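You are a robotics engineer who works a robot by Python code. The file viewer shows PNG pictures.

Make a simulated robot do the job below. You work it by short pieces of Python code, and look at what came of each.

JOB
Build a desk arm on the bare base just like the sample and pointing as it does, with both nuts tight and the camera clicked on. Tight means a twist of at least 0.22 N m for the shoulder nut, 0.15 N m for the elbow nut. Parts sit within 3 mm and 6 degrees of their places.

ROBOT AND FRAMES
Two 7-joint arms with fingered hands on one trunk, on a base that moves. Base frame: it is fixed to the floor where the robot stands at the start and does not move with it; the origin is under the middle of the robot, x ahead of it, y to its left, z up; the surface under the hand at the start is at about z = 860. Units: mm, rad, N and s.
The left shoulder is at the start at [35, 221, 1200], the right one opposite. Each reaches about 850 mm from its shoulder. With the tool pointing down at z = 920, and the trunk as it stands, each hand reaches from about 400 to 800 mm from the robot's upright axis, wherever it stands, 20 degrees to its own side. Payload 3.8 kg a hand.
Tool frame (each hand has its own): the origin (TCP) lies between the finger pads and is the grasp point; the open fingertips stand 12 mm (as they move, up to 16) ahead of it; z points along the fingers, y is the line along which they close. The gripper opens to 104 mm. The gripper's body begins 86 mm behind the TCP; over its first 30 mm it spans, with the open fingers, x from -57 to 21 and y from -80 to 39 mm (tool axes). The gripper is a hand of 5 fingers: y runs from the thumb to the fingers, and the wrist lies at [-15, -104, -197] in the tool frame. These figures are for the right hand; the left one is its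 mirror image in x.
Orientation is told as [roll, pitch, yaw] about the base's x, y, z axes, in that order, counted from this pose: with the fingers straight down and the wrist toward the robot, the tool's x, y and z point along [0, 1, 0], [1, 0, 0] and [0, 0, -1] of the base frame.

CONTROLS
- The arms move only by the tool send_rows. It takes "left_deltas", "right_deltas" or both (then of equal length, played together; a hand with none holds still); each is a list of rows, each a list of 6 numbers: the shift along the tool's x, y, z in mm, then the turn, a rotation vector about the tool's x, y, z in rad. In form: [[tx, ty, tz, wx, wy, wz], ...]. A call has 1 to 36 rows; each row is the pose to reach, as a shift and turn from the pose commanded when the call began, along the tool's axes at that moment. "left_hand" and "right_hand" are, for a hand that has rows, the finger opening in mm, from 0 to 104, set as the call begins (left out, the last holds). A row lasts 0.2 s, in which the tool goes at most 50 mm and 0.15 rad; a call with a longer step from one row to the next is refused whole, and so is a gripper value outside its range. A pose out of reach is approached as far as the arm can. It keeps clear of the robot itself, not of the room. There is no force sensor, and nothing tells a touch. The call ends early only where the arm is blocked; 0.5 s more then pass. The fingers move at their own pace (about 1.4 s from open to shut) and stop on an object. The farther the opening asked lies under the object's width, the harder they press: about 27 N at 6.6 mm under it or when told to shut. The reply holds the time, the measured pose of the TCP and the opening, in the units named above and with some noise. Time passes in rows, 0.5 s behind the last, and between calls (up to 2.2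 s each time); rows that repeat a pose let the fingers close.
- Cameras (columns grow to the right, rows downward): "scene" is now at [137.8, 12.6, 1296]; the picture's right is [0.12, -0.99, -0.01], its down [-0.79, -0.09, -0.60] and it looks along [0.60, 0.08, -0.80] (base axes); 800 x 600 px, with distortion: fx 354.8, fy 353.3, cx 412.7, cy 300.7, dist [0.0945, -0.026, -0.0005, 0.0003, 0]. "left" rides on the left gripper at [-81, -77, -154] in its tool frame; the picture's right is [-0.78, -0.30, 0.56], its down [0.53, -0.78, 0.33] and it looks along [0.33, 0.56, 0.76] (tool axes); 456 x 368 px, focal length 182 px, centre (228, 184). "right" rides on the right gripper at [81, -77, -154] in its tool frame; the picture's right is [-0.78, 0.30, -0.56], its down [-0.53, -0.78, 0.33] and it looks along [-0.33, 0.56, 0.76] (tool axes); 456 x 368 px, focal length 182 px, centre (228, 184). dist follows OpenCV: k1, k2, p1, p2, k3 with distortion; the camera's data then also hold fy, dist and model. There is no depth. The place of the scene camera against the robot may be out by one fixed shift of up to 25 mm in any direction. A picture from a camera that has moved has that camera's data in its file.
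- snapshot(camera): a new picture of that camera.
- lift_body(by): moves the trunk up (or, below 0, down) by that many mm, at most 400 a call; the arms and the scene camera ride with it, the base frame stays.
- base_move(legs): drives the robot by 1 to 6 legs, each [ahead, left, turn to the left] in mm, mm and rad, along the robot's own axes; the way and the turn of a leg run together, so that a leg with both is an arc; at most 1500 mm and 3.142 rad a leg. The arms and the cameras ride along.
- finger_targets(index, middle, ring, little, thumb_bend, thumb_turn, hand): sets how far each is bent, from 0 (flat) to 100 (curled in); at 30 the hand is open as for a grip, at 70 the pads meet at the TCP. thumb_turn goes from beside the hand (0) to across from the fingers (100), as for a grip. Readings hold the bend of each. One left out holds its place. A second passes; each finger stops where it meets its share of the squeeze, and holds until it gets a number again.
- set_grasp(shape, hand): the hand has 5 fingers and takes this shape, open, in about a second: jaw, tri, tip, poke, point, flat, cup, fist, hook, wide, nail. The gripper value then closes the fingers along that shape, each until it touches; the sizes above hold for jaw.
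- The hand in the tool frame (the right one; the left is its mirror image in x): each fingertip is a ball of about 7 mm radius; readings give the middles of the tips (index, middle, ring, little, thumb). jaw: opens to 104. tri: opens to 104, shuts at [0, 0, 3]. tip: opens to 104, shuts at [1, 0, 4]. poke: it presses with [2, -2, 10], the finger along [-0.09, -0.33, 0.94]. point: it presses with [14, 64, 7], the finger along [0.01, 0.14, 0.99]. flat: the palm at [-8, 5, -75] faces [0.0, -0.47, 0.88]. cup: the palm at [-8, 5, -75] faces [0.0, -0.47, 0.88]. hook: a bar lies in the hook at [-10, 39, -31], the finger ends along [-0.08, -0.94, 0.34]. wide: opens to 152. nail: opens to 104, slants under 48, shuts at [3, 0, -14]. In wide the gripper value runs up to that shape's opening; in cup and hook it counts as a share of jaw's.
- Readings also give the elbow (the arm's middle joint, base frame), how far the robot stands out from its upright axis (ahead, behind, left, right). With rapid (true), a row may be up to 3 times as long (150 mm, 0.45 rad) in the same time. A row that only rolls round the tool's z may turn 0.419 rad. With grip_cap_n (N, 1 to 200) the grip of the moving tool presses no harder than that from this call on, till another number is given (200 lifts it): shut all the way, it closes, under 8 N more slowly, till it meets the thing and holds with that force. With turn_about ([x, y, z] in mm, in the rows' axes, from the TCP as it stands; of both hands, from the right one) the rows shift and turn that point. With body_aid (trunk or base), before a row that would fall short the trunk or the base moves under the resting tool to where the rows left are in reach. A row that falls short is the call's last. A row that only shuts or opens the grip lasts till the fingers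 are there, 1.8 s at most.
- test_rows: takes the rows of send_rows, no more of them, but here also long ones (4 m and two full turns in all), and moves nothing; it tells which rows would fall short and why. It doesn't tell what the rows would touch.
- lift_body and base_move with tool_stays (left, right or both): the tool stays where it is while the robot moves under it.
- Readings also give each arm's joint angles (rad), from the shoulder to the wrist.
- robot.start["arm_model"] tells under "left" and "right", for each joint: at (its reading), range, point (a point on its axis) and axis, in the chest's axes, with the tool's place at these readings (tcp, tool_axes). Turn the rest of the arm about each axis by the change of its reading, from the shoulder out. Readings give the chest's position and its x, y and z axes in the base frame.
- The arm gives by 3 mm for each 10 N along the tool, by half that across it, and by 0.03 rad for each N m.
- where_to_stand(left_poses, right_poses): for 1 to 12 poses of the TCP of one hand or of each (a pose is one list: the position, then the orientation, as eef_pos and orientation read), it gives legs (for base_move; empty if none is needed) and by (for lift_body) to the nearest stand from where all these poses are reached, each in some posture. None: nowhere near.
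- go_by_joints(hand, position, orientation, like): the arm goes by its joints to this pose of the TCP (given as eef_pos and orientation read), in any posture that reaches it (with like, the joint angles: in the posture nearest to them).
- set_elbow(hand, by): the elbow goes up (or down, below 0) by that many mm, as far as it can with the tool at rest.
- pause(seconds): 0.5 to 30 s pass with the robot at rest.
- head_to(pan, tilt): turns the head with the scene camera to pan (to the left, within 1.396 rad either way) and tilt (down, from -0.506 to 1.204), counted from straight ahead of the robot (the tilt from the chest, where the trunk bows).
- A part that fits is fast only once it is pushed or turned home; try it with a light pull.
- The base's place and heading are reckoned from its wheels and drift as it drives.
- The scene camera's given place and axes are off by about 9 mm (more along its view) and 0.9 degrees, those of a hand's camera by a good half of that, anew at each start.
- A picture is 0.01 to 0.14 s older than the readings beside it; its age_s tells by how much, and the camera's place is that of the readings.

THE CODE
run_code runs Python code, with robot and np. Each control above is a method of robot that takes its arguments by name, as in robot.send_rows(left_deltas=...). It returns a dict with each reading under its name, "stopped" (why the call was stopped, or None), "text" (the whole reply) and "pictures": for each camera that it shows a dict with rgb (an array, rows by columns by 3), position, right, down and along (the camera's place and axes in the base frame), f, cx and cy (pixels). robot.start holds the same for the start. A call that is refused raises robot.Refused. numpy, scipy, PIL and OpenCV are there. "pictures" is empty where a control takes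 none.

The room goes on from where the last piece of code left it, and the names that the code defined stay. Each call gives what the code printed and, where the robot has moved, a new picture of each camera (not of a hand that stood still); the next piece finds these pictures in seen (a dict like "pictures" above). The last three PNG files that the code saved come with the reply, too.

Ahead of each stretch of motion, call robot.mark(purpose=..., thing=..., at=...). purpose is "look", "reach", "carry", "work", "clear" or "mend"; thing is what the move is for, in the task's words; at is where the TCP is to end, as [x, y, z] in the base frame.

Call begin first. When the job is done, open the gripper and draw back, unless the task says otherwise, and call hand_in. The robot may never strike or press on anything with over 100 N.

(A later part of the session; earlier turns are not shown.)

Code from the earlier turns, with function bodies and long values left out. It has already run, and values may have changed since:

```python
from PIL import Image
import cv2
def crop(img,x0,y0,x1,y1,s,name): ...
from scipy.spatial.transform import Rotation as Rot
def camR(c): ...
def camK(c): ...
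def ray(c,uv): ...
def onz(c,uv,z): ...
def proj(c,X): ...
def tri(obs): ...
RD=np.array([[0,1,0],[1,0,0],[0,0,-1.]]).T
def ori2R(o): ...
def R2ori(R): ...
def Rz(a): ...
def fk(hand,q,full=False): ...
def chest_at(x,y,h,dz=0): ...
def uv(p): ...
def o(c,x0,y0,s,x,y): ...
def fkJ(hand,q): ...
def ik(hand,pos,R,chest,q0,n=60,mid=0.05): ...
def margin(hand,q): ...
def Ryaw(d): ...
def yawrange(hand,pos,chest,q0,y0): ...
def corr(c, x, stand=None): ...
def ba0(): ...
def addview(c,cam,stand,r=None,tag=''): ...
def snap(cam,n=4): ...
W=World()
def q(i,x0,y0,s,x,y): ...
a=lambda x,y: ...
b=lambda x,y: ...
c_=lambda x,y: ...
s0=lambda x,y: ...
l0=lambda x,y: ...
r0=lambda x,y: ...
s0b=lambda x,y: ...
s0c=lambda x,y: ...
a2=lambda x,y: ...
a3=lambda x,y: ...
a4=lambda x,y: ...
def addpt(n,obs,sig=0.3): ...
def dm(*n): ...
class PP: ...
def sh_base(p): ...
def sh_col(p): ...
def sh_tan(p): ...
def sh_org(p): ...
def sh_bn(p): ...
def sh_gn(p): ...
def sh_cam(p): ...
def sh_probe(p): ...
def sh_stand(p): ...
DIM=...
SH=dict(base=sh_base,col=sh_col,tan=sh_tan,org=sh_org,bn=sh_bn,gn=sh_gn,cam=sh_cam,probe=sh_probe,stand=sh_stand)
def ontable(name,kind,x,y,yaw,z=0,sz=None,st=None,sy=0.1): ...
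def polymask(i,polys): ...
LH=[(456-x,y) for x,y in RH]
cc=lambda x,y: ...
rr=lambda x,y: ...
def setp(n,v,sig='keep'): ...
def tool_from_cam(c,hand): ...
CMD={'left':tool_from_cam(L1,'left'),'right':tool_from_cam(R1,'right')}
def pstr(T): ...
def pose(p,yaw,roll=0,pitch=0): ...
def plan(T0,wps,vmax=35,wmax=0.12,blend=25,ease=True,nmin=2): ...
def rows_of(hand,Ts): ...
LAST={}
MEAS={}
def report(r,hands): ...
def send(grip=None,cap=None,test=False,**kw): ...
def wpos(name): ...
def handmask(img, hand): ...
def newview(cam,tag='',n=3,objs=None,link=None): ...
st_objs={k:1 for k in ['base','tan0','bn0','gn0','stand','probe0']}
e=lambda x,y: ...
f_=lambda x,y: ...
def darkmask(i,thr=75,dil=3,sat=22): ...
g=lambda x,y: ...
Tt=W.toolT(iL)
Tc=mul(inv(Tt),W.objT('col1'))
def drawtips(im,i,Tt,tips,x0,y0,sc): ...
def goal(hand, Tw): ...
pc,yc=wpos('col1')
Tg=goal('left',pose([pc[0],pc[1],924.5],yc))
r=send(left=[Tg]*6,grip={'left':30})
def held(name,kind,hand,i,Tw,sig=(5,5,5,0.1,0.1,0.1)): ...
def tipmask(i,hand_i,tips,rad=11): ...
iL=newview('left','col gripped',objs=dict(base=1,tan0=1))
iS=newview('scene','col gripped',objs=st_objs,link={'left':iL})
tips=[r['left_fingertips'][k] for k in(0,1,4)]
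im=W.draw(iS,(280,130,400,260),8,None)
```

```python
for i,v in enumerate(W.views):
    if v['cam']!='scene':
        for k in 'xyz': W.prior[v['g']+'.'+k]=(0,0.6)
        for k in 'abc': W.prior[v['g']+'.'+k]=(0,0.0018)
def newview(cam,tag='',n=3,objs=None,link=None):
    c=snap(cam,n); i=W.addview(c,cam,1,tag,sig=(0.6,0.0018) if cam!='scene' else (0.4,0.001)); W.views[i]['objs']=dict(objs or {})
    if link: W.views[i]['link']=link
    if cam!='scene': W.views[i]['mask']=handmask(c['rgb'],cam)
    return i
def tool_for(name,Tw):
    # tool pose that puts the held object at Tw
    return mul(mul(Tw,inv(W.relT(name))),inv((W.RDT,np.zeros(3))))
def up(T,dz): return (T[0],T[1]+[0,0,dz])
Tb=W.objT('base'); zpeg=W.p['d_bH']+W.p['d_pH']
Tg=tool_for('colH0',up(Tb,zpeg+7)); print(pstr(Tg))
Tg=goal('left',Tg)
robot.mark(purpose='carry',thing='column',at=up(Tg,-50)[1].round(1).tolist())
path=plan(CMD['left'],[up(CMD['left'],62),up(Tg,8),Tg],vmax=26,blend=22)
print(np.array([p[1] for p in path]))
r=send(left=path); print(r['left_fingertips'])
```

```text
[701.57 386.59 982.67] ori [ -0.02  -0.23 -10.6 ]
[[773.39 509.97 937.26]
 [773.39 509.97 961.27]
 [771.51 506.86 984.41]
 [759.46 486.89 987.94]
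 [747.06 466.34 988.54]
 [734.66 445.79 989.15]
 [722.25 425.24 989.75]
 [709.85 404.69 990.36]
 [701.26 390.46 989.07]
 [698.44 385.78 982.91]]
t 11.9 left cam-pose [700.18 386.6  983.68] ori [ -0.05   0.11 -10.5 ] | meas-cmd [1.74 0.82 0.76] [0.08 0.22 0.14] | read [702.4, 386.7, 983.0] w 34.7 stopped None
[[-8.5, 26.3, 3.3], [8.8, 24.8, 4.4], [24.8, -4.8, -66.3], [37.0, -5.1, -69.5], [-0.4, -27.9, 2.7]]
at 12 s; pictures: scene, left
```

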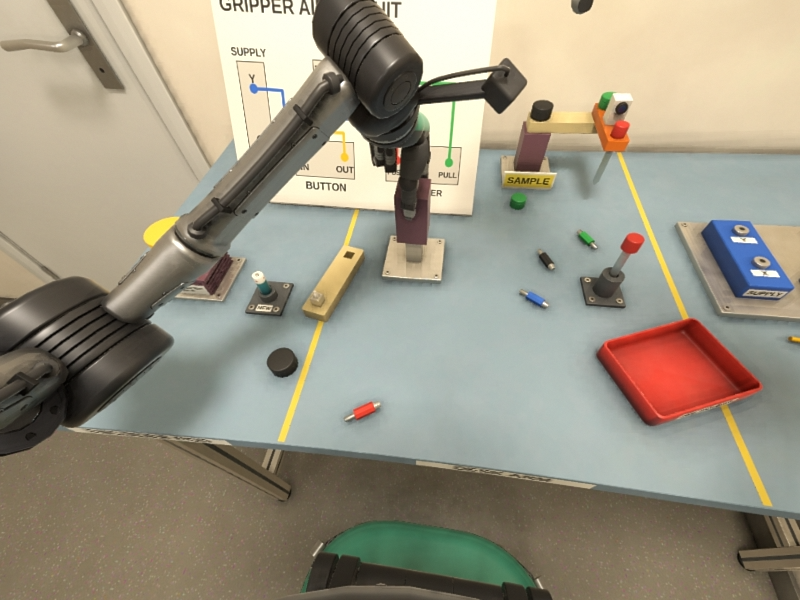

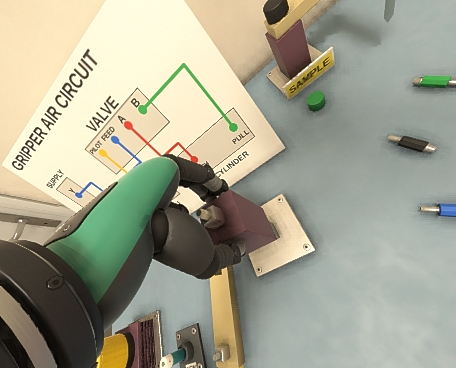

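```python
iL=newview('left','col over peg',objs=dict(base=1,tan0=0.5,gn0=1,scol=0.5,stan=0,sbn=0.5)); iS=newview('scene','col over peg',objs=st_objs,link={'left':iL}); iR=newview('right','col over peg',objs=dict(base=1,gn0=1,stand=1),link={'left':iL})
held('colH1','col','left',iL,W.objT('colH0',iL))
tips=[r['left_fingertips'][k] for k in(0,1,4)]
W.views[iL]['mask']|=tipmask(iL,iL,tips); W.views[iS]['mask']=tipmask(iS,iL,tips); W.views[iR]['mask']|=tipmask(iR,iL,tips)|darkmask(iR)
for i in(iL,iS): W.views[i]['objs']['colH1']=1
W.views[iR]['objs']['colH1']=1
print(iL,iS,iR)
W.fit([iS,iL,iR],rngs=(3,2,1.5),verbose=False)
def rel(A,B):
    T=mul(inv(A),B); return 'd %s rot %s'%(T[1].round(2),np.degrees(Rot.from_matrix(T[0]).as_rotvec()).round(2))
W.show('colH1','v%d'%iL,'v%d'%iS,'v%d'%iR,'base'); print(rel(W.objT('base'),W.objT('colH1',iL)))
W.draw(iL,(190,160,330,290),8,'a.png');W.draw(iS,(370,165,460,290),9,'b.png');W.draw(iR,(20,160,170,280),8,'c.png')
```

```text
12 13 14
colH1 .x=-0.50(1.73) .y=-0.16(1.68) .z=-63.27(1.75) .a=0.51(0.18) .b=-0.00(0.22) .c=-0.44(0.31)
v12 .x=-0.38(0.43) .y=-0.10(0.47) .z=0.18(0.43) .a=-0.02(0.07) .b=-0.06(0.08) .c=-0.01(0.06)
v13 .x=0.04(0.32) .y=-0.02(0.30) .z=0.02(0.20) .a=-0.00(0.04) .b=-0.00(0.04) .c=-0.00(0.03)
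v14 .x=-0.11(0.54) .y=-0.01(0.53) .z=-0.15(0.52) .a=0.01(0.08) .b=-0.04(0.08) .c=-0.08(0.09)
base .x=701.70(1.65) .y=385.88(1.65) .z=0.00(0.00) .a=0.00(0.00) .b=0.00(0.00) .c=-10.26(0.15)
d [-1.95  0.73 61.17] rot [ 0.5   0.09 -0.63]
at 12 s; pictures: a.png, b.png, c.png
```

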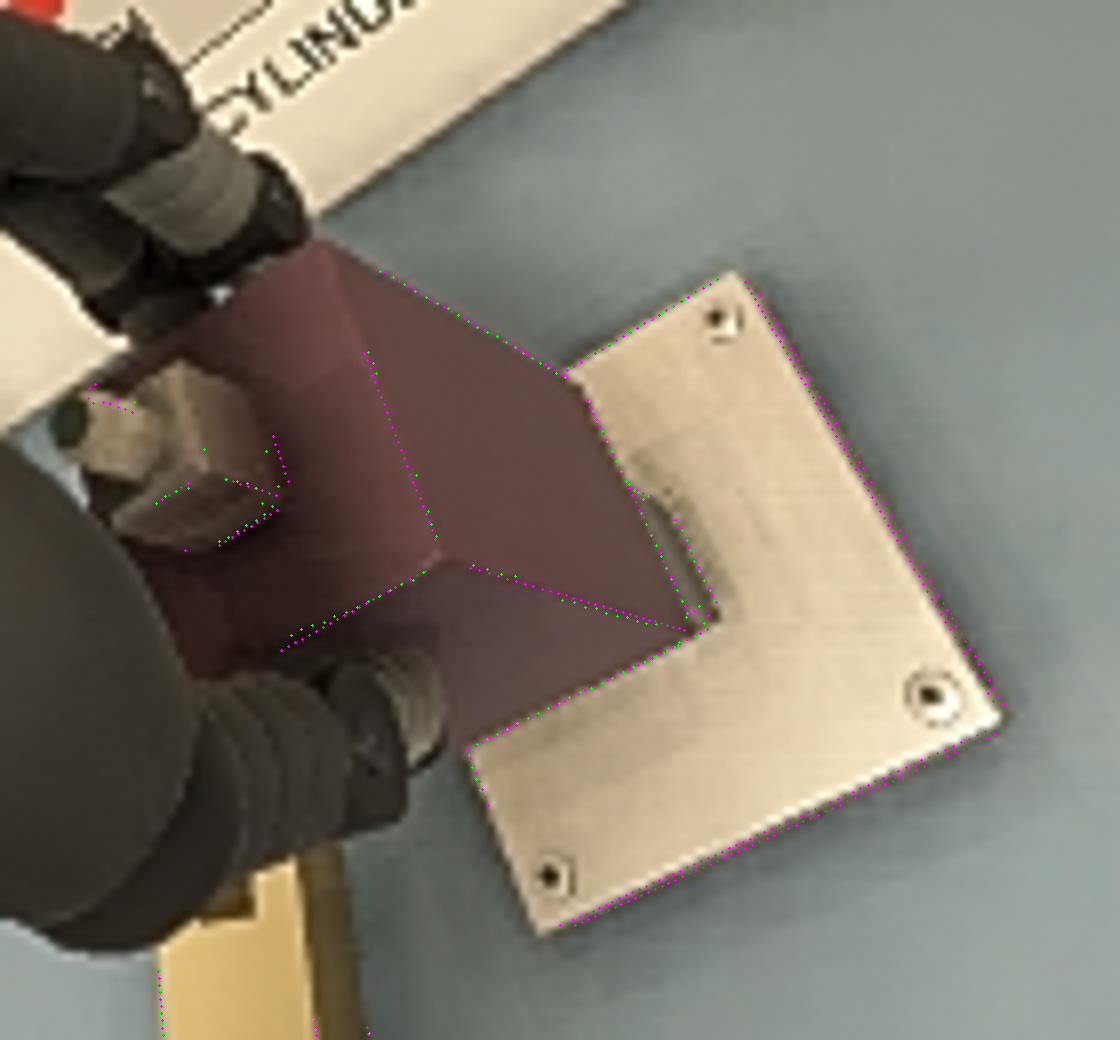

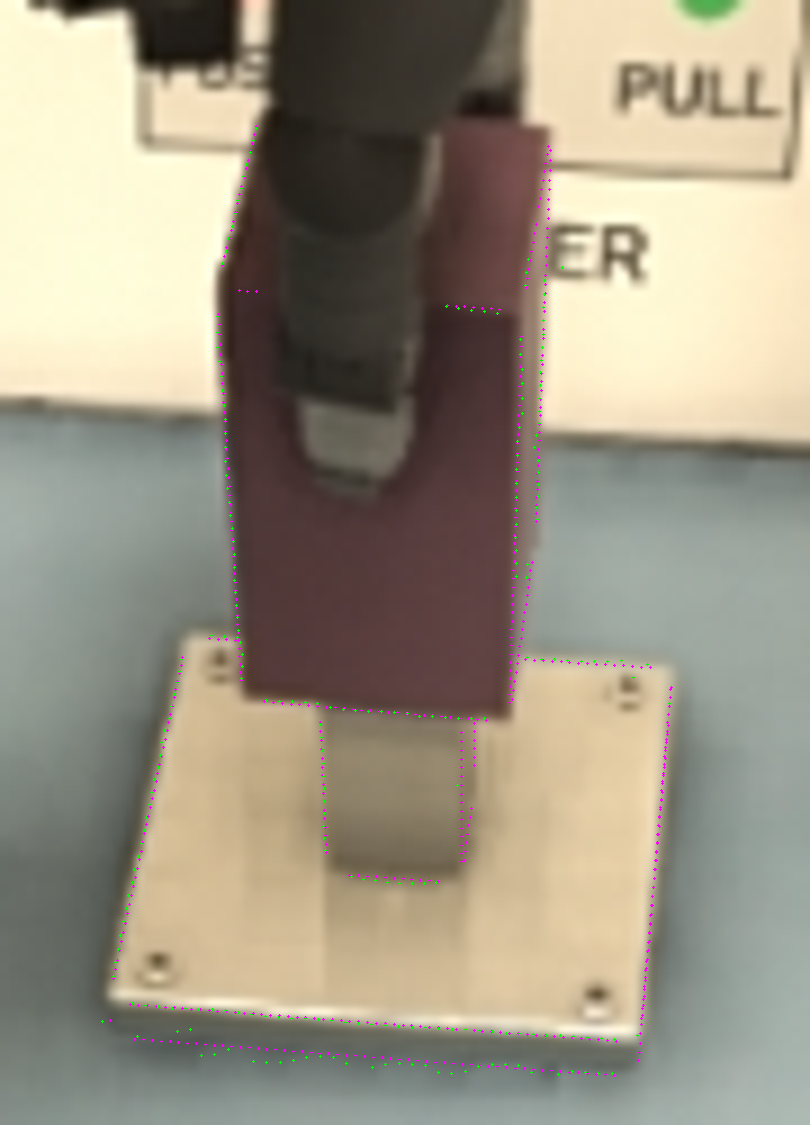

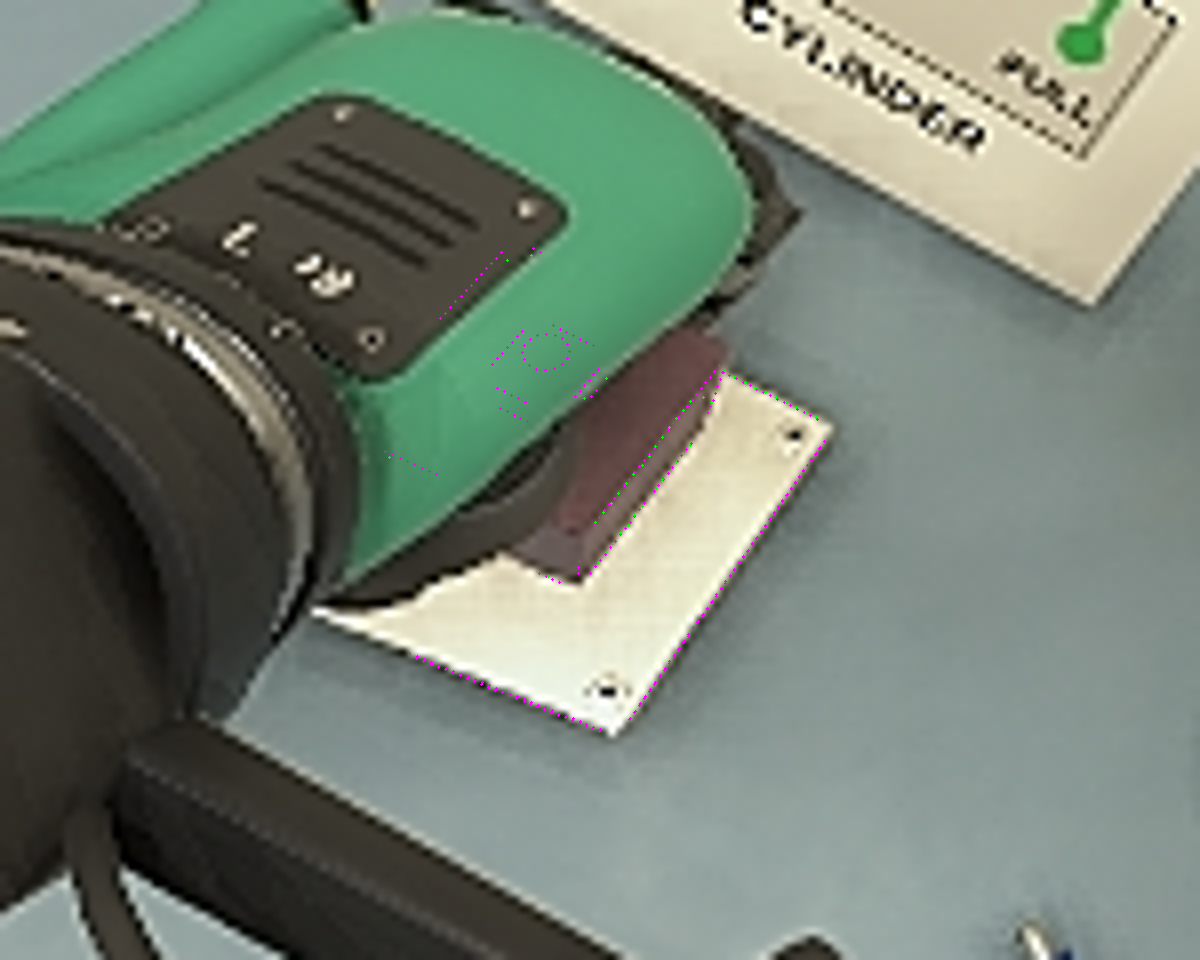

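```python
def corr_cmd(hand,Tobj_now,Tobj_goal):
    # move the commanded pose by the same world motion that takes the object to its goal
    dR=Tobj_goal[0]@Tobj_now[0].T; Tm=MEAS[hand]; Tc=CMD[hand]
    pn=dR@(Tm[1]-Tobj_now[1])+Tobj_goal[1]
    return (dR@Tc[0],Tc[1]+(pn-Tm[1]))
Tb=W.objT('base'); Tn=W.objT('colH1',iL); Tn=(Tn[0],Tn[1]+Tb[0]@[0.35,-0.1,-0.4])
Ta=corr_cmd('left',Tn,up(Tb,zpeg+3))
path=[up(Ta,2),Ta,up(Ta,-2),up(Ta,-4),up(Ta,-6),up(Ta,-7.5)]
r=send(left=path); print(r['left_fingertips'])
```

```text
t 14.2 left cam-pose [700.08 387.49 969.68] ori [ -0.43  -0.43 -10.01] | meas-cmd [0.19 2.06 0.45] [ 0.12 -0.25 -0.02] | read [701.5, 387.1, 969.5] w 34.5 stopped None
[[-8.5, 26.3, 3.3], [8.8, 24.8, 4.4], [24.8, -4.8, -66.3], [37.0, -5.1, -69.5], [-0.4, -27.9, 2.7]]
at 14 s; pictures: scene, left
```

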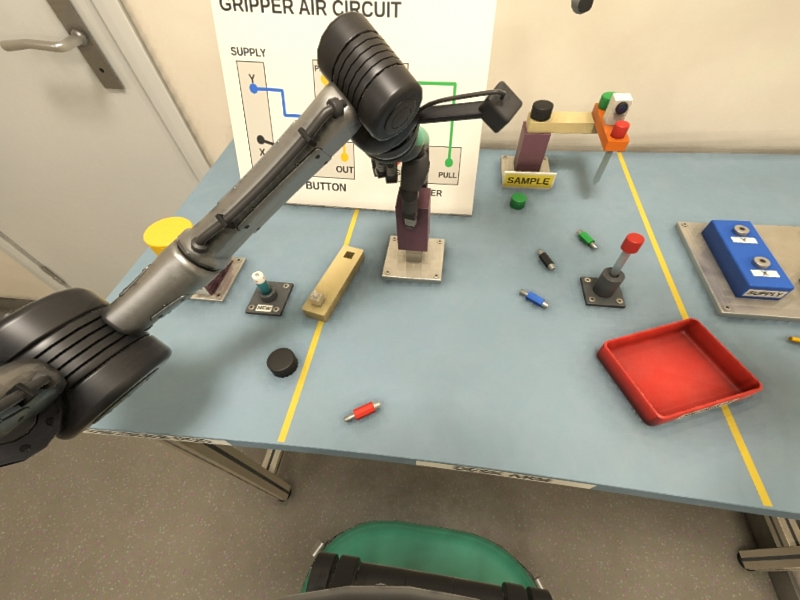

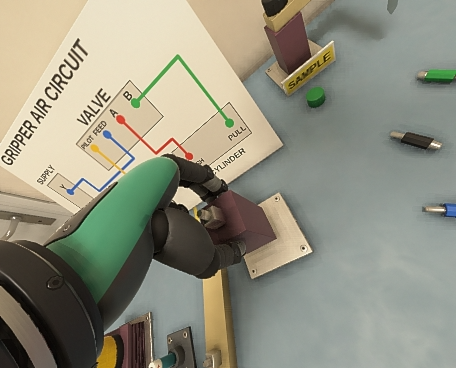

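```python
HN={'n':0}
def look_held(hand,kind,prev,hobjs,sobjs,tipsidx=(0,1,4),other=None,sig=(5,5,5,0.1,0.1,0.1),rngs=(3,2,1.5),Tw=None,full=False,hw=1,sw=1):
    r=LAST['r']
    iH=newview(hand,kind,objs=hobjs); iS=newview('scene',kind,objs=sobjs,link={hand:iH}); vs=[iH,iS]
    HN['n']+=1; name='%sH_%d'%(kind,HN['n'])
    held(name,kind,hand,iH,Tw if Tw is not None else W.objT(prev,iH),sig)
    tips=[r[hand+'_fingertips'][k] for k in tipsidx]
    W.views[iH]['mask']|=tipmask(iH,iH,tips); W.views[iS]['mask']=tipmask(iS,iH,tips)
    if other is not None:
        oh='left' if hand=='right' else 'right'
        iO=newview(oh,kind,objs=other,link={hand:iH}); W.views[iO]['mask']|=tipmask(iO,iH,tips); vs.append(iO)
    for i in vs: W.views[i]['objs'][name]=1
    W.views[iH]['objs'][name]=hw; W.views[iS]['objs'][name]=sw
    gs=[W.views[i]['g']+'.' for i in vs]+[name+'.']
    W.fit(vs,rngs=rngs,solveviews=vs,free=lambda n:any(n.startswith(g) for g in gs),verbose=True)
    if full: W.fit(vs,rngs=(1.5,),verbose=False)
    W.show(name+'.',*gs[:-1])
    return name,vs
def around(i,X,rad,sc,fn,meas=True):
    u=W.proj(i,X)[0]; h,w=W.views[i]['img'].shape[:2]
    x0=int(max(0,u[0]-rad));y0=int(max(0,u[1]-rad)); bx=(x0,y0,int(min(w,x0+2*rad)),int(min(h,y0+2*rad))); print(fn,bx,sc)
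    if meas is None: crop(np.clip(W.views[i]['img'],0,255).astype(np.uint8),*bx,sc,fn)
    else: W.draw(i,bx,sc,fn,meas)
nm,vs=look_held('left','col','colH1',dict(base=1,gn0=1,tan0=0.5),st_objs)
print(rel(W.objT('base'),W.objT(nm,vs[0])))
around(vs[0],W.objT(nm,vs[0])[1],65,8,'a.png');around(vs[1],W.objT(nm,vs[0])[1],55,8,'b.png')
```

```text
15:base 25/0.08 15:gn0 46/0.07 15:tan0 176/0.13 15:colH_1 122/0.10 16:base 125/0.19 16:tan0 224/0.08 16:bn0 69/0.07 16:gn0 40/0.10 16:stand 127/0.11 16:probe0 80/0.08 16:colH_1 80/0.05
colH_1. x=0.12(0.22) y=0.00(0.19) z=-63.43(0.51) a=0.79(0.19) b=-0.66(0.18) c=0.25(0.32)
v15. x=0.39(0.33) y=-0.58(0.38) z=0.38(0.38) a=0.08(0.07) b=0.03(0.07) c=-0.04(0.05)
v16. x=0.00(0.31) y=0.02(0.27) z=-0.07(0.15) a=-0.00(0.03) b=0.00(0.03) c=0.00(0.02)
d [-0.47  0.05 46.51] rot [ 0.29 -1.15  0.49]
a.png (189, 164, 319, 294) 8
b.png (358, 184, 468, 294) 8
at 14 s; pictures: a.png, b.png
```

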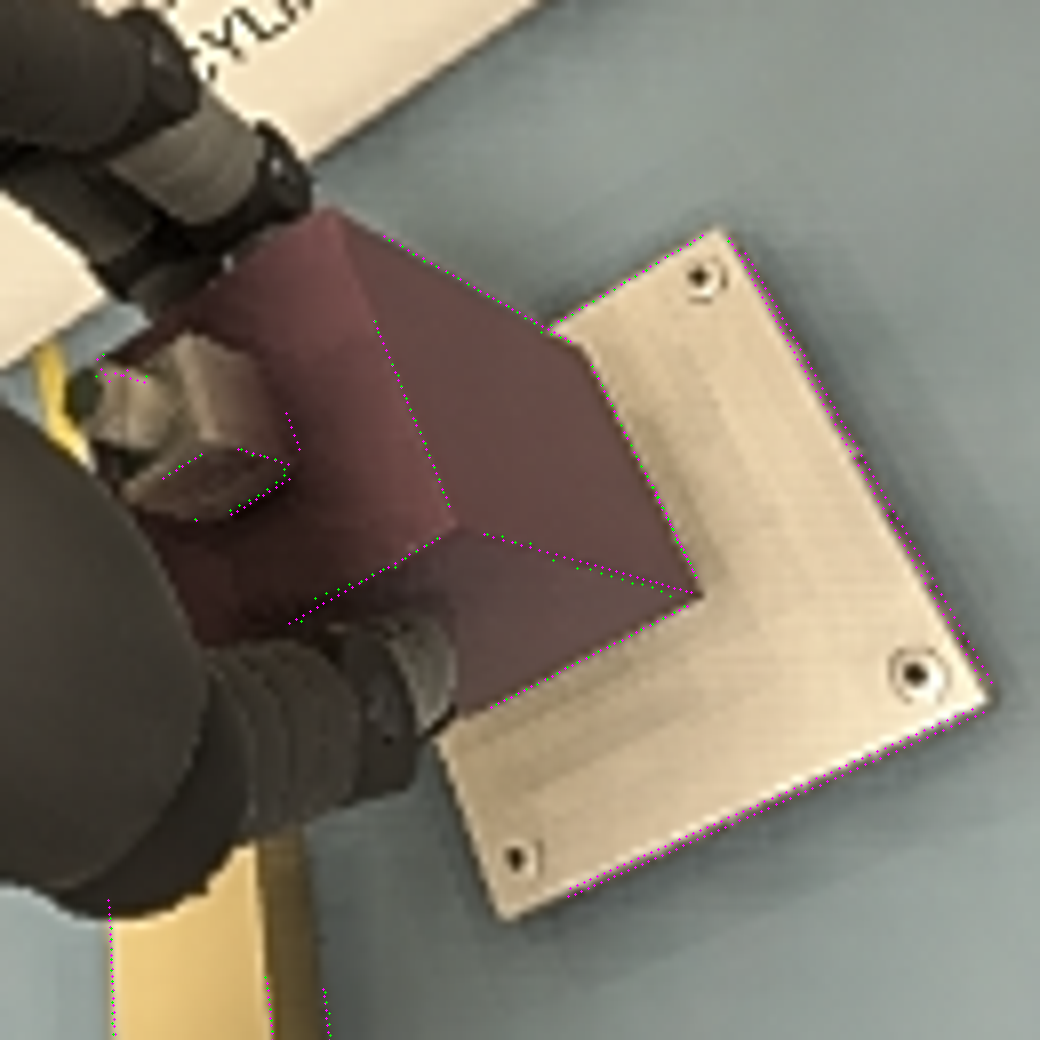

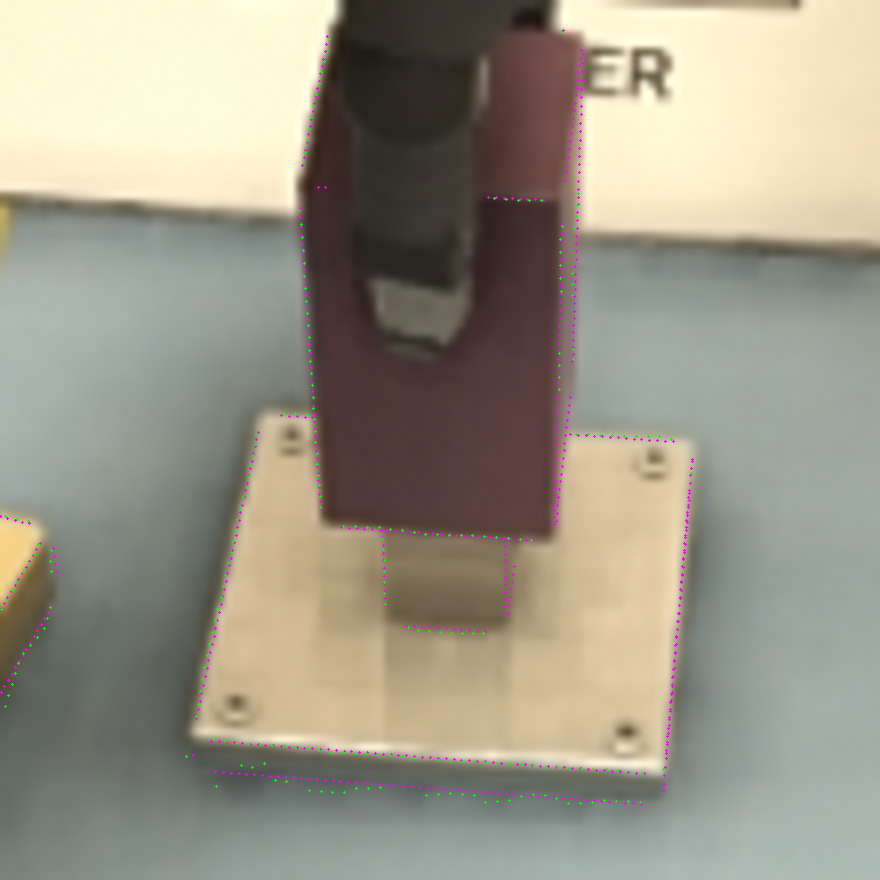

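```python
Tb=W.objT('base'); Tn=W.objT(nm,vs[0])
Ta=corr_cmd('left',Tn,up(Tb,46.5))
Tc=CMD['left']; Ta=(Rot.from_rotvec(0.7*Rot.from_matrix(Ta[0]@Tc[0].T).as_rotvec()).as_matrix()@Tc[0],Tc[1]+0.7*(Ta[1]-Tc[1]))
robot.mark(purpose='work',thing='column',at=up(Ta,-38)[1].round(1).tolist())
path=[up(Ta,-d) for d in(3,9,16,23,29,34,37,39,40.5)]
r=send(left=path); print(r['left_fingertips'])
nm,vs=look_held('left','col',nm,dict(base=1,gn0=1,tan0=0.5),st_objs)
print(rel(W.objT('base'),W.objT(nm,vs[0])))
around(vs[0],W.objT(nm,vs[0])[1],65,8,'a.png');around(vs[1],W.objT(nm,vs[0])[1],55,8,'b.png',None)
```

```text
t 16.5 left cam-pose [702.39 385.41 933.65] ori [ -1.05   0.14 -10.02] | meas-cmd [1.25 0.01 4.92] [-0.34 -0.41  0.32] | read [704.3, 387.4, 933.7] w 35.5 stopped None
[[-8.5, 26.3, 3.3], [8.1, 25.5, 3.4], [24.8, -4.8, -66.3], [37.0, -5.1, -69.5], [-0.4, -27.9, 2.7]]
17:base 17/0.05 17:gn0 54/0.08 17:tan0 183/0.12 17:colH_2 120/0.11 18:base 108/0.23 18:tan0 224/0.08 18:bn0 69/0.09 18:gn0 40/0.11 18:stand 124/0.12 18:probe0 80/0.11 18:colH_2 77/0.09
colH_2. x=-0.57(0.23) y=0.66(0.20) z=-63.22(0.55) a=1.10(0.21) b=-0.09(0.20) c=-0.25(0.32)
v17. x=-0.25(0.33) y=0.55(0.37) z=0.36(0.32) a=-0.05(0.07) b=-0.01(0.07) c=-0.04(0.04)
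v18. x=0.03(0.31) y=-0.03(0.27) z=-0.04(0.15) a=-0.01(0.03) b=0.00(0.03) c=-0.00(0.02)
d [-0.27 -0.16 10.65] rot [0.05 0.07 0.05]
a.png (189, 165, 319, 295) 8
b.png (359, 201, 469, 311) 8
at 16 s; pictures: scene, left, a.png, b.png
```

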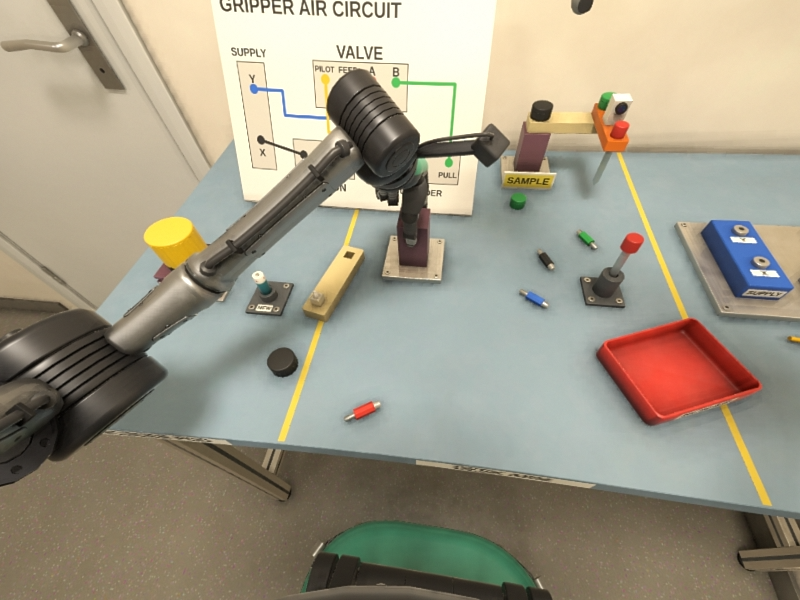

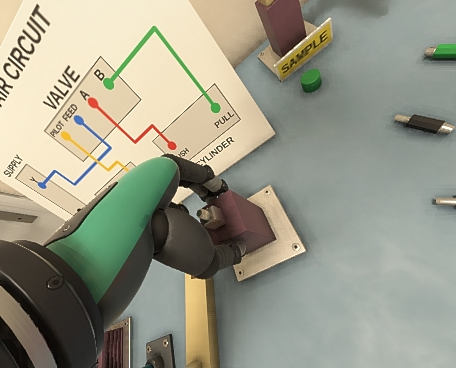

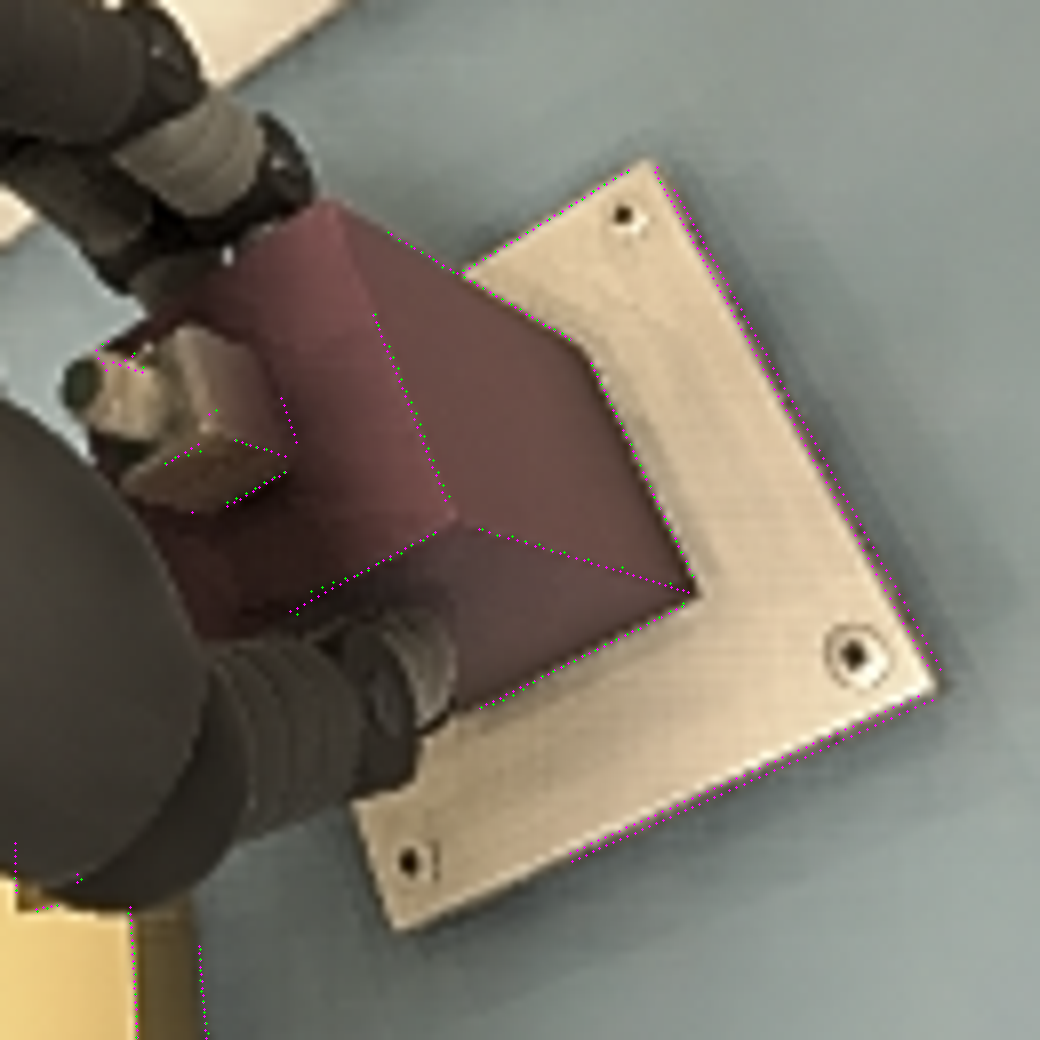

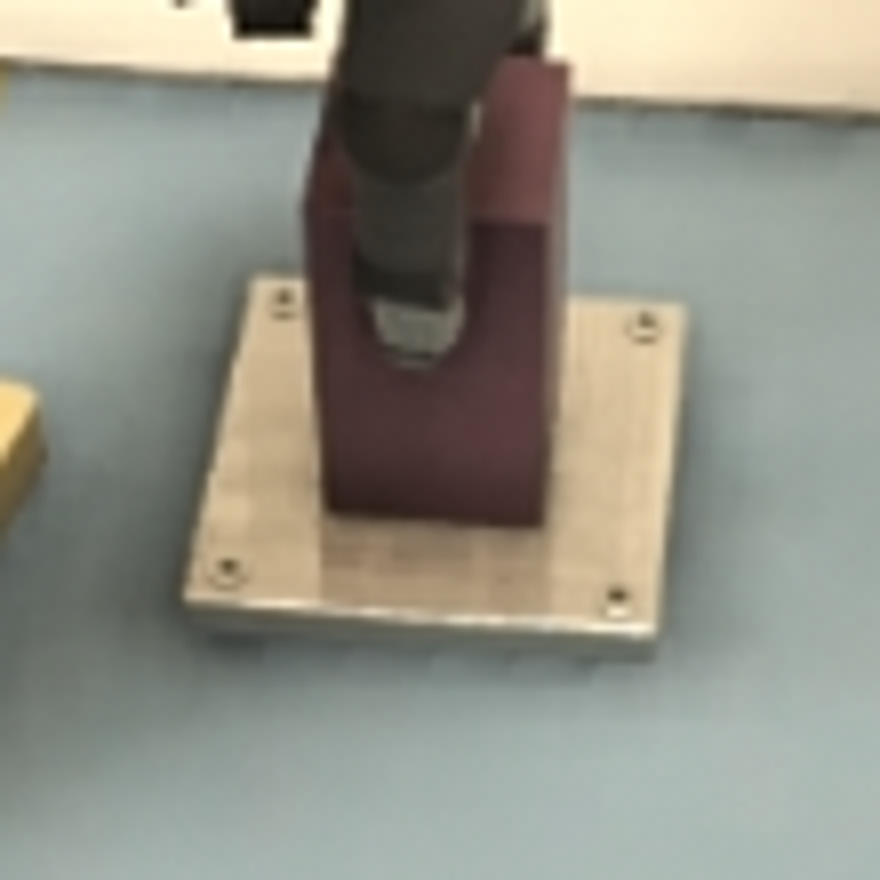

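```python
Tp=CMD['left']
r=send(left=[up(Tp,-1.5),up(Tp,-3)])
r=send(left=[up(Tp,2),up(Tp,5),up(Tp,7.2)]); print(r['left_fingertips'])
nm,vs=look_held('left','col',nm,dict(base=1,gn0=1,tan0=0.5),st_objs)
print(rel(W.objT('base'),W.objT(nm,vs[0])))
```

```text
t 17.2 left cam-pose [701.55 386.98 932.46] ori [-1.18 -0.07 -9.89] | meas-cmd [0.41 1.58 6.74] [-0.5  -0.59  0.46] | read [704.0, 387.3, 933.2] w 35.8 stopped None
t 18.2 left cam-pose [703.76 386.31 935.31] ori [ -0.93   0.37 -10.04] | meas-cmd [ 2.62  0.91 -0.61] [-0.17 -0.2   0.3 ] | read [704.0, 387.5, 934.8] w 35.2 stopped None
[[-8.5, 26.3, 3.3], [8.1, 24.8, 3.8], [24.8, -4.8, -66.3], [37.0, -5.1, -69.5], [-0.4, -27.9, 2.7]]
19:base 17/0.05 19:gn0 52/0.08 19:tan0 183/0.11 19:colH_3 129/0.16 20:base 106/0.24 20:tan0 222/0.08 20:bn0 69/0.07 20:gn0 40/0.09 20:stand 127/0.13 20:probe0 80/0.08 20:colH_3 61/0.10
colH_3. x=-0.56(0.24) y=1.06(0.21) z=-63.94(0.58) a=1.41(0.19) b=0.07(0.21) c=0.15(0.38)
v19. x=0.78(0.33) y=0.76(0.38) z=-0.04(0.33) a=-0.06(0.07) b=0.14(0.07) c=0.03(0.04)
v20. x=0.05(0.31) y=-0.01(0.27) z=0.05(0.15) a=-0.01(0.03) b=0.00(0.03) c=-0.00(0.02)
d [-0.32  0.25 11.03] rot [0.41 0.57 0.33]
at 18 s; pictures: scene
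```

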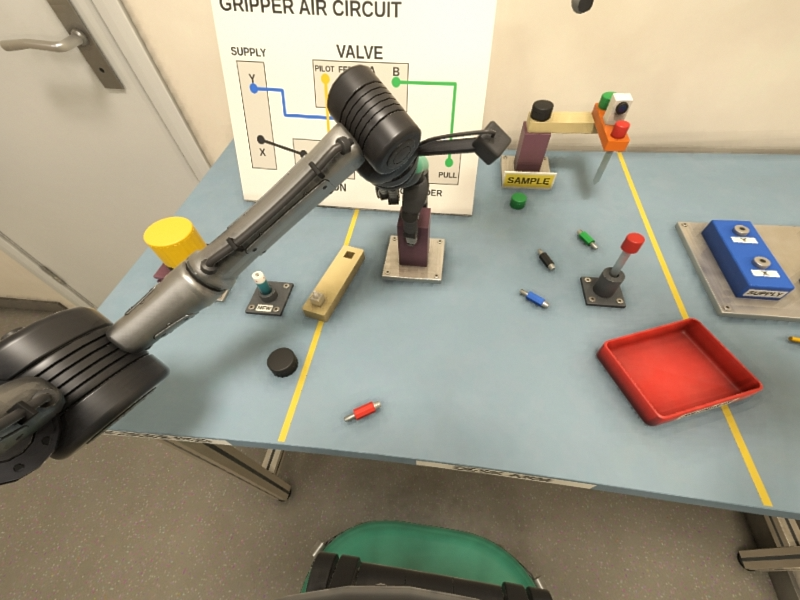

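```python
r=send(left=[up(Tp,9),up(Tp,10.5)]); print(r['left_fingertips'])
nm,vs=look_held('left','col',nm,dict(base=1,gn0=1,tan0=0.5),st_objs)
print(rel(W.objT('base'),W.objT(nm,vs[0])))
ims=[Image.fromarray(np.clip(W.views[i]['img'][195:290,380:450],0,255).astype(np.uint8)).resize((560,760),Image.BICUBIC) for i in(18,20,vs[1])]
Image.fromarray(np.hstack([np.array(x) for x in ims])).save('a.png')
```

```text
t 19.1 left cam-pose [702.41 386.43 939.26] ori [ -1.     0.48 -10.13] | meas-cmd [1.27 1.03 0.03] [-0.23 -0.07  0.21] | read [703.6, 384.8, 939.2] w 35.2 stopped None
[[-8.5, 26.3, 3.3], [8.1, 24.8, 3.8], [24.8, -4.8, -66.3], [37.0, -5.1, -69.5], [-0.4, -27.9, 2.7]]
21:base 17/0.09 21:gn0 52/0.07 21:tan0 180/0.12 21:colH_4 128/0.12 22:base 108/0.19 22:tan0 225/0.07 22:bn0 69/0.06 22:gn0 40/0.10 22:stand 126/0.11 22:probe0 80/0.08 22:colH_4 67/0.11
colH_4. x=-0.58(0.23) y=0.75(0.20) z=-63.33(0.56) a=1.38(0.19) b=-0.13(0.19) c=0.28(0.35)
v21. x=-0.11(0.33) y=-0.13(0.38) z=-0.05(0.34) a=0.05(0.07) b=0.01(0.07) c=-0.03(0.05)
v22. x=0.04(0.31) y=0.00(0.27) z=0.03(0.15) a=-0.01(0.03) b=0.00(0.03) c=-0.00(0.02)
d [-0.23  0.17 16.66] rot [0.34 0.31 0.41]
at 19 s; pictures: scene, left, a.png
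```

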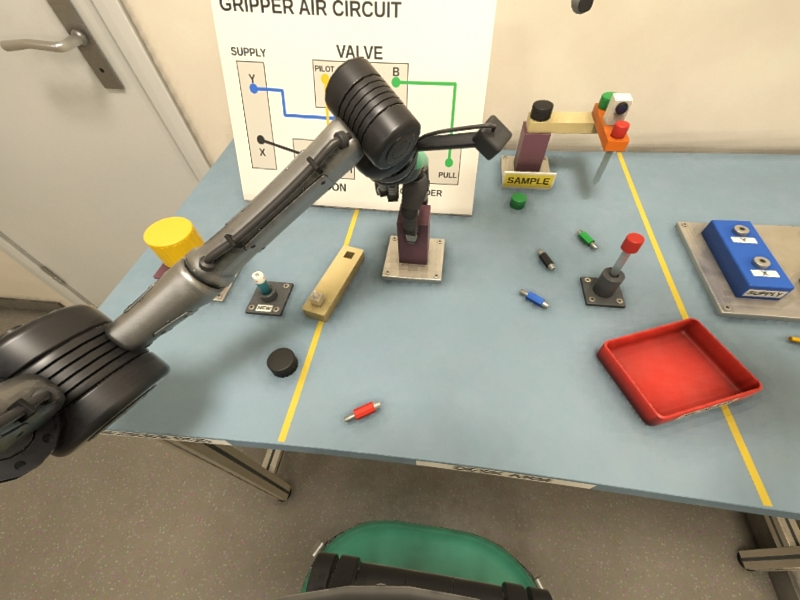

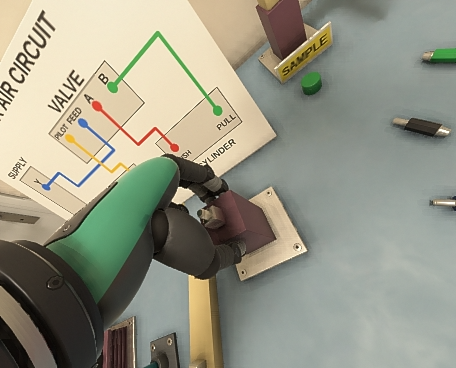

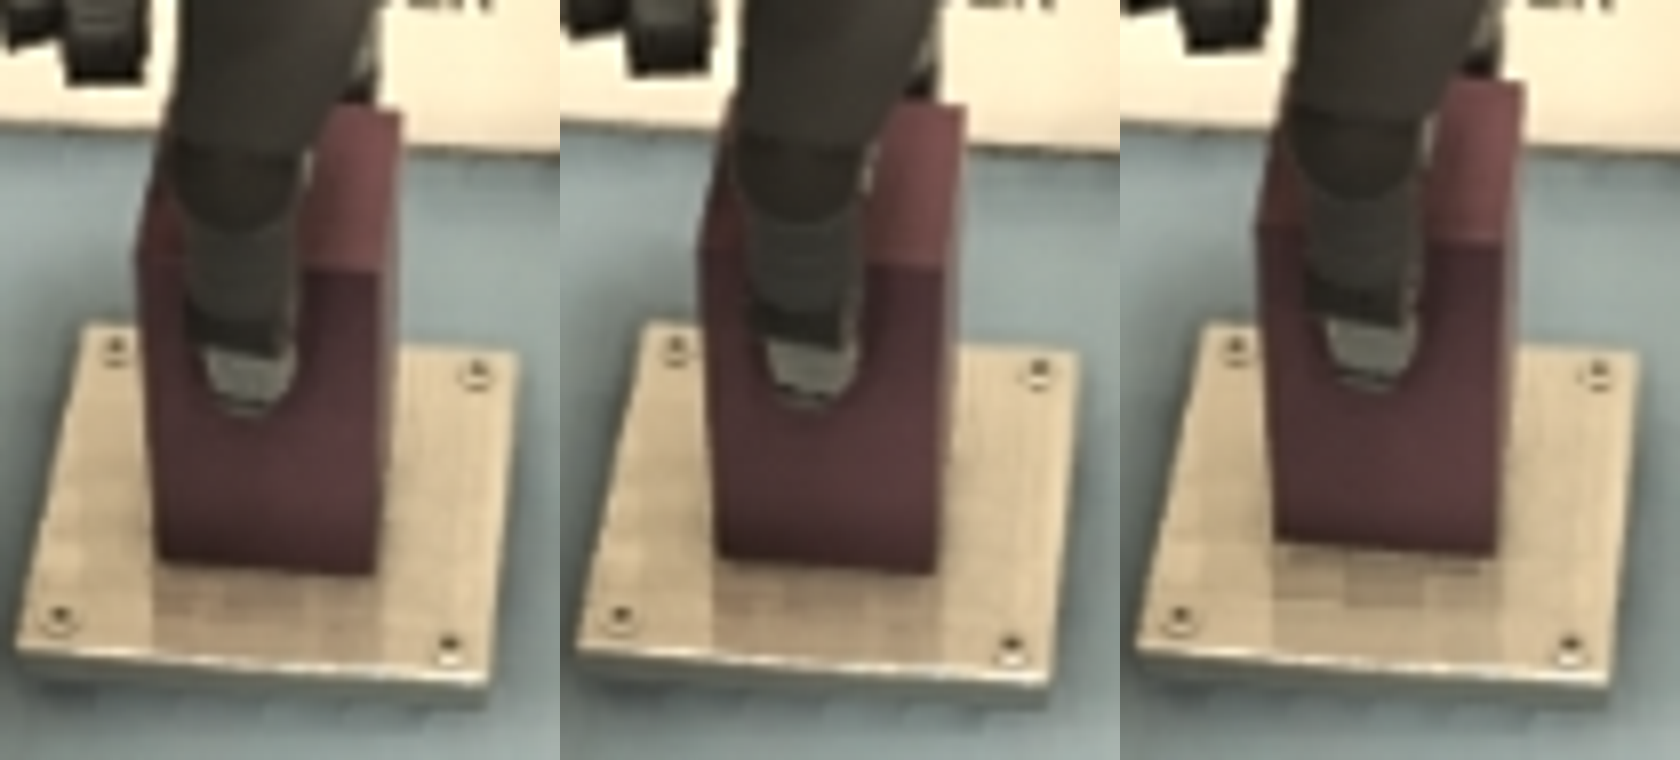

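```python
r=send(left=[up(Tp,5),up(Tp,0),up(Tp,-3),up(Tp,-5.5)]); print(r['left_fingertips'])
nm,vs=look_held('left','col',nm,dict(base=1,gn0=1,tan0=0.5),st_objs)
print(rel(W.objT('base'),W.objT(nm,vs[0])))
ims=[Image.fromarray(np.clip(W.views[i]['img'][235:290,380:450],0,255).astype(np.uint8)).resize((840,660),Image.BICUBIC) for i in(18,vs[1])]
Image.fromarray(np.hstack([np.array(x) for x in ims])).save('a.png')
```

```text
t 20.3 left cam-pose [702.66 385.68 933.03] ori [-1.2  -0.07 -9.92] | meas-cmd [1.52 0.28 9.8 ] [-0.52 -0.59  0.43] | read [704.6, 387.3, 931.4] w 35.5 stopped None
[[-8.5, 26.3, 3.3], [9.1, 25.3, 2.5], [24.8, -4.8, -66.3], [37.0, -5.1, -69.5], [-0.4, -27.9, 2.7]]
23:base 18/0.05 23:gn0 54/0.10 23:tan0 182/0.10 23:colH_5 124/0.16 24:base 108/0.23 24:tan0 225/0.08 24:bn0 70/0.08 24:gn0 40/0.14 24:stand 123/0.12 24:probe0 80/0.10 24:colH_5 64/0.08
colH_5. x=-0.93(0.24) y=1.17(0.20) z=-62.32(0.57) a=1.29(0.20) b=0.14(0.20) c=0.12(0.36)
v23. x=0.18(0.33) y=0.45(0.37) z=0.35(0.33) a=-0.04(0.07) b=0.04(0.07) c=0.02(0.05)
v24. x=0.01(0.31) y=-0.03(0.27) z=0.04(0.15) a=-0.01(0.03) b=0.00(0.03) c=-0.00(0.02)
d [-0.3  -0.03 10.65] rot [0.07 0.13 0.47]
at 20 s; pictures: scene, left, a.png
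```

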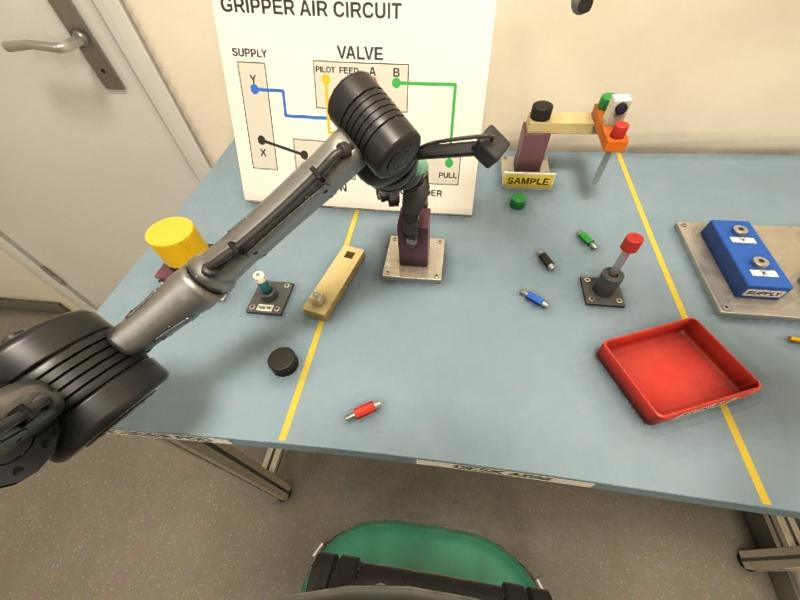

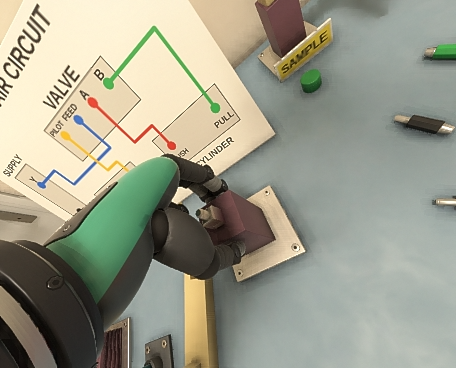

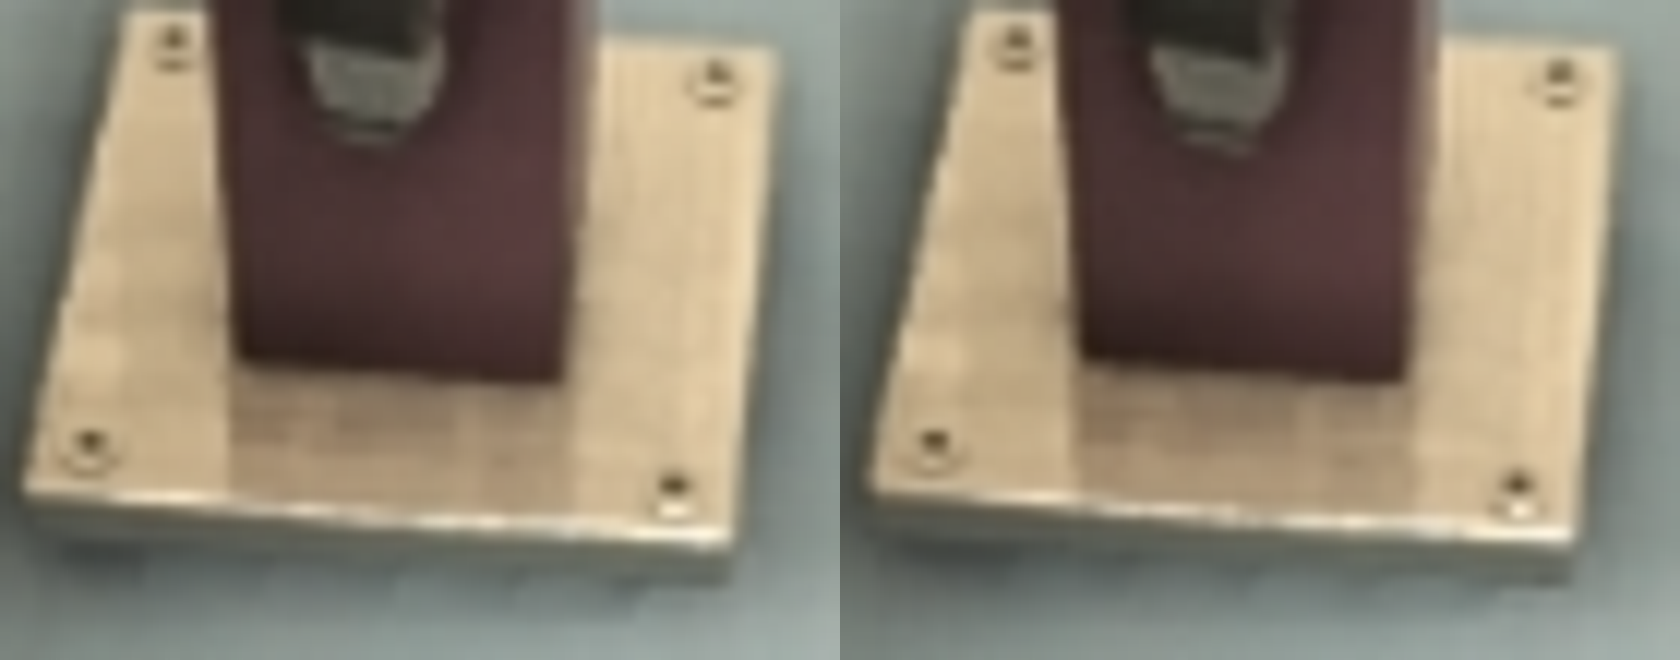

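```python
Tt=W.objT('tan0'); g=Tt[0]@[26,0,0]+Tt[1]; yt=wpos('tan0')[1]+90-360
print(g,yt)
To=W.objT('org0'); go=To[0]@[22,0,0]+To[1]; yo=wpos('org0')[1]+90; print(go,yo)
OFF={'left':np.array([1.5,0.8,0.3]),'right':np.zeros(3)}
def cmdof(hand,T): return (T[0],T[1]-OFF[hand])
Tn=up(Tp,4.4)
A=cmdof('left',pose([g[0],g[1],925],yt))
mid=cmdof('left',pose([697,425,1003],-45))
pL=[Tn]+plan(Tn,[up(Tn,62),mid,cmdof('left',pose([g[0],g[1],975],yt+8)),A],vmax=32,wmax=0.135,blend=20)
pL=[Tn]+pL
pR=plan(CMD['right'],[pose([go[0]+40,go[1]+60,1040],yo),pose([go[0],go[1],960],yo)],vmax=32,blend=50)
print(len(pL),len(pR))
for T in pL: print(pstr(T))
send(left=pL,right=pR,test=True)
print(W.tri([(6,np.array([168,232.])),(7,np.array([219,337.]))]))
print(r['left_elbow'],r['left_joint angles'])
```

```text
[682.06 500.07 859.43] -113.11609460216536
[ 375.48 -132.41  861.51] -22.887631531698105
19 19
[701.14 385.4  933.13] ori [ -0.79   0.6  -10.34]
[701.14 385.4  933.13] ori [ -0.79   0.6  -10.34]
[701.14 385.4  949.06] ori [ -0.79   0.6  -10.34]
[701.14 385.41 980.92] ori [ -0.79   0.6  -10.35]
[700.22 391.72 996.36] ori [ -0.69   0.47 -15.99]
[698.97 400.34 998.04] ori [ -0.53   0.31 -23.69]
[697.72 408.96 999.72] ori [ -0.35   0.18 -31.38]
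[ 696.46  417.58 1001.41] ori [ -0.16   0.07 -39.08]
[ 695.05  426.44 1001.77] ori [ -0.     0.   -46.78]
[693.14 436.04 998.28] ori [  0.     0.   -54.48]
[691.23 445.66 994.7 ] ori [  0.     0.   -62.18]
[689.32 455.27 991.11] ori [  0.     0.   -69.88]
[687.4  464.89 987.52] ori [  0.     0.   -77.59]
[685.49 474.5  983.94] ori [  0.     0.   -85.29]
[683.58 484.12 980.35] ori [  0.     0.   -92.99]
[681.66 493.74 976.76] ori [   0.      0.   -100.69]
[680.56 499.26 958.15] ori [   0.      0.   -107.76]
[680.56 499.27 935.85] ori [   0.      0.   -111.33]
[680.56 499.27 924.7 ] ori [   0.      0.   -113.12]
every row is in reach
left fingertips at the last pose, as now bent (base frame): [[665.0, 481.0, 921.0], [682.0, 474.0, 922.0], [708.0, 495.0, 991.0], [719.0, 491.0, 995.0], [694.0, 526.0, 922.0]]
right fingertips at the last pose, as now bent (base frame): [[432.0, -149.0, 957.0], [426.0, -165.0, 956.0], [420.0, -180.0, 960.0], [412.0, -193.0, 979.0], [322.0, -109.0, 958.0]]
(array([690.66, 714.65, 952.54]), [array([0.29, 0.09]), array([-0.24,  0.21])])
[452.0, 683.0, 998.0] [0.775, 0.375, -0.75, 1.841, 0.304, -1.604, 0.817]
at 20 s; pictures: scene
```

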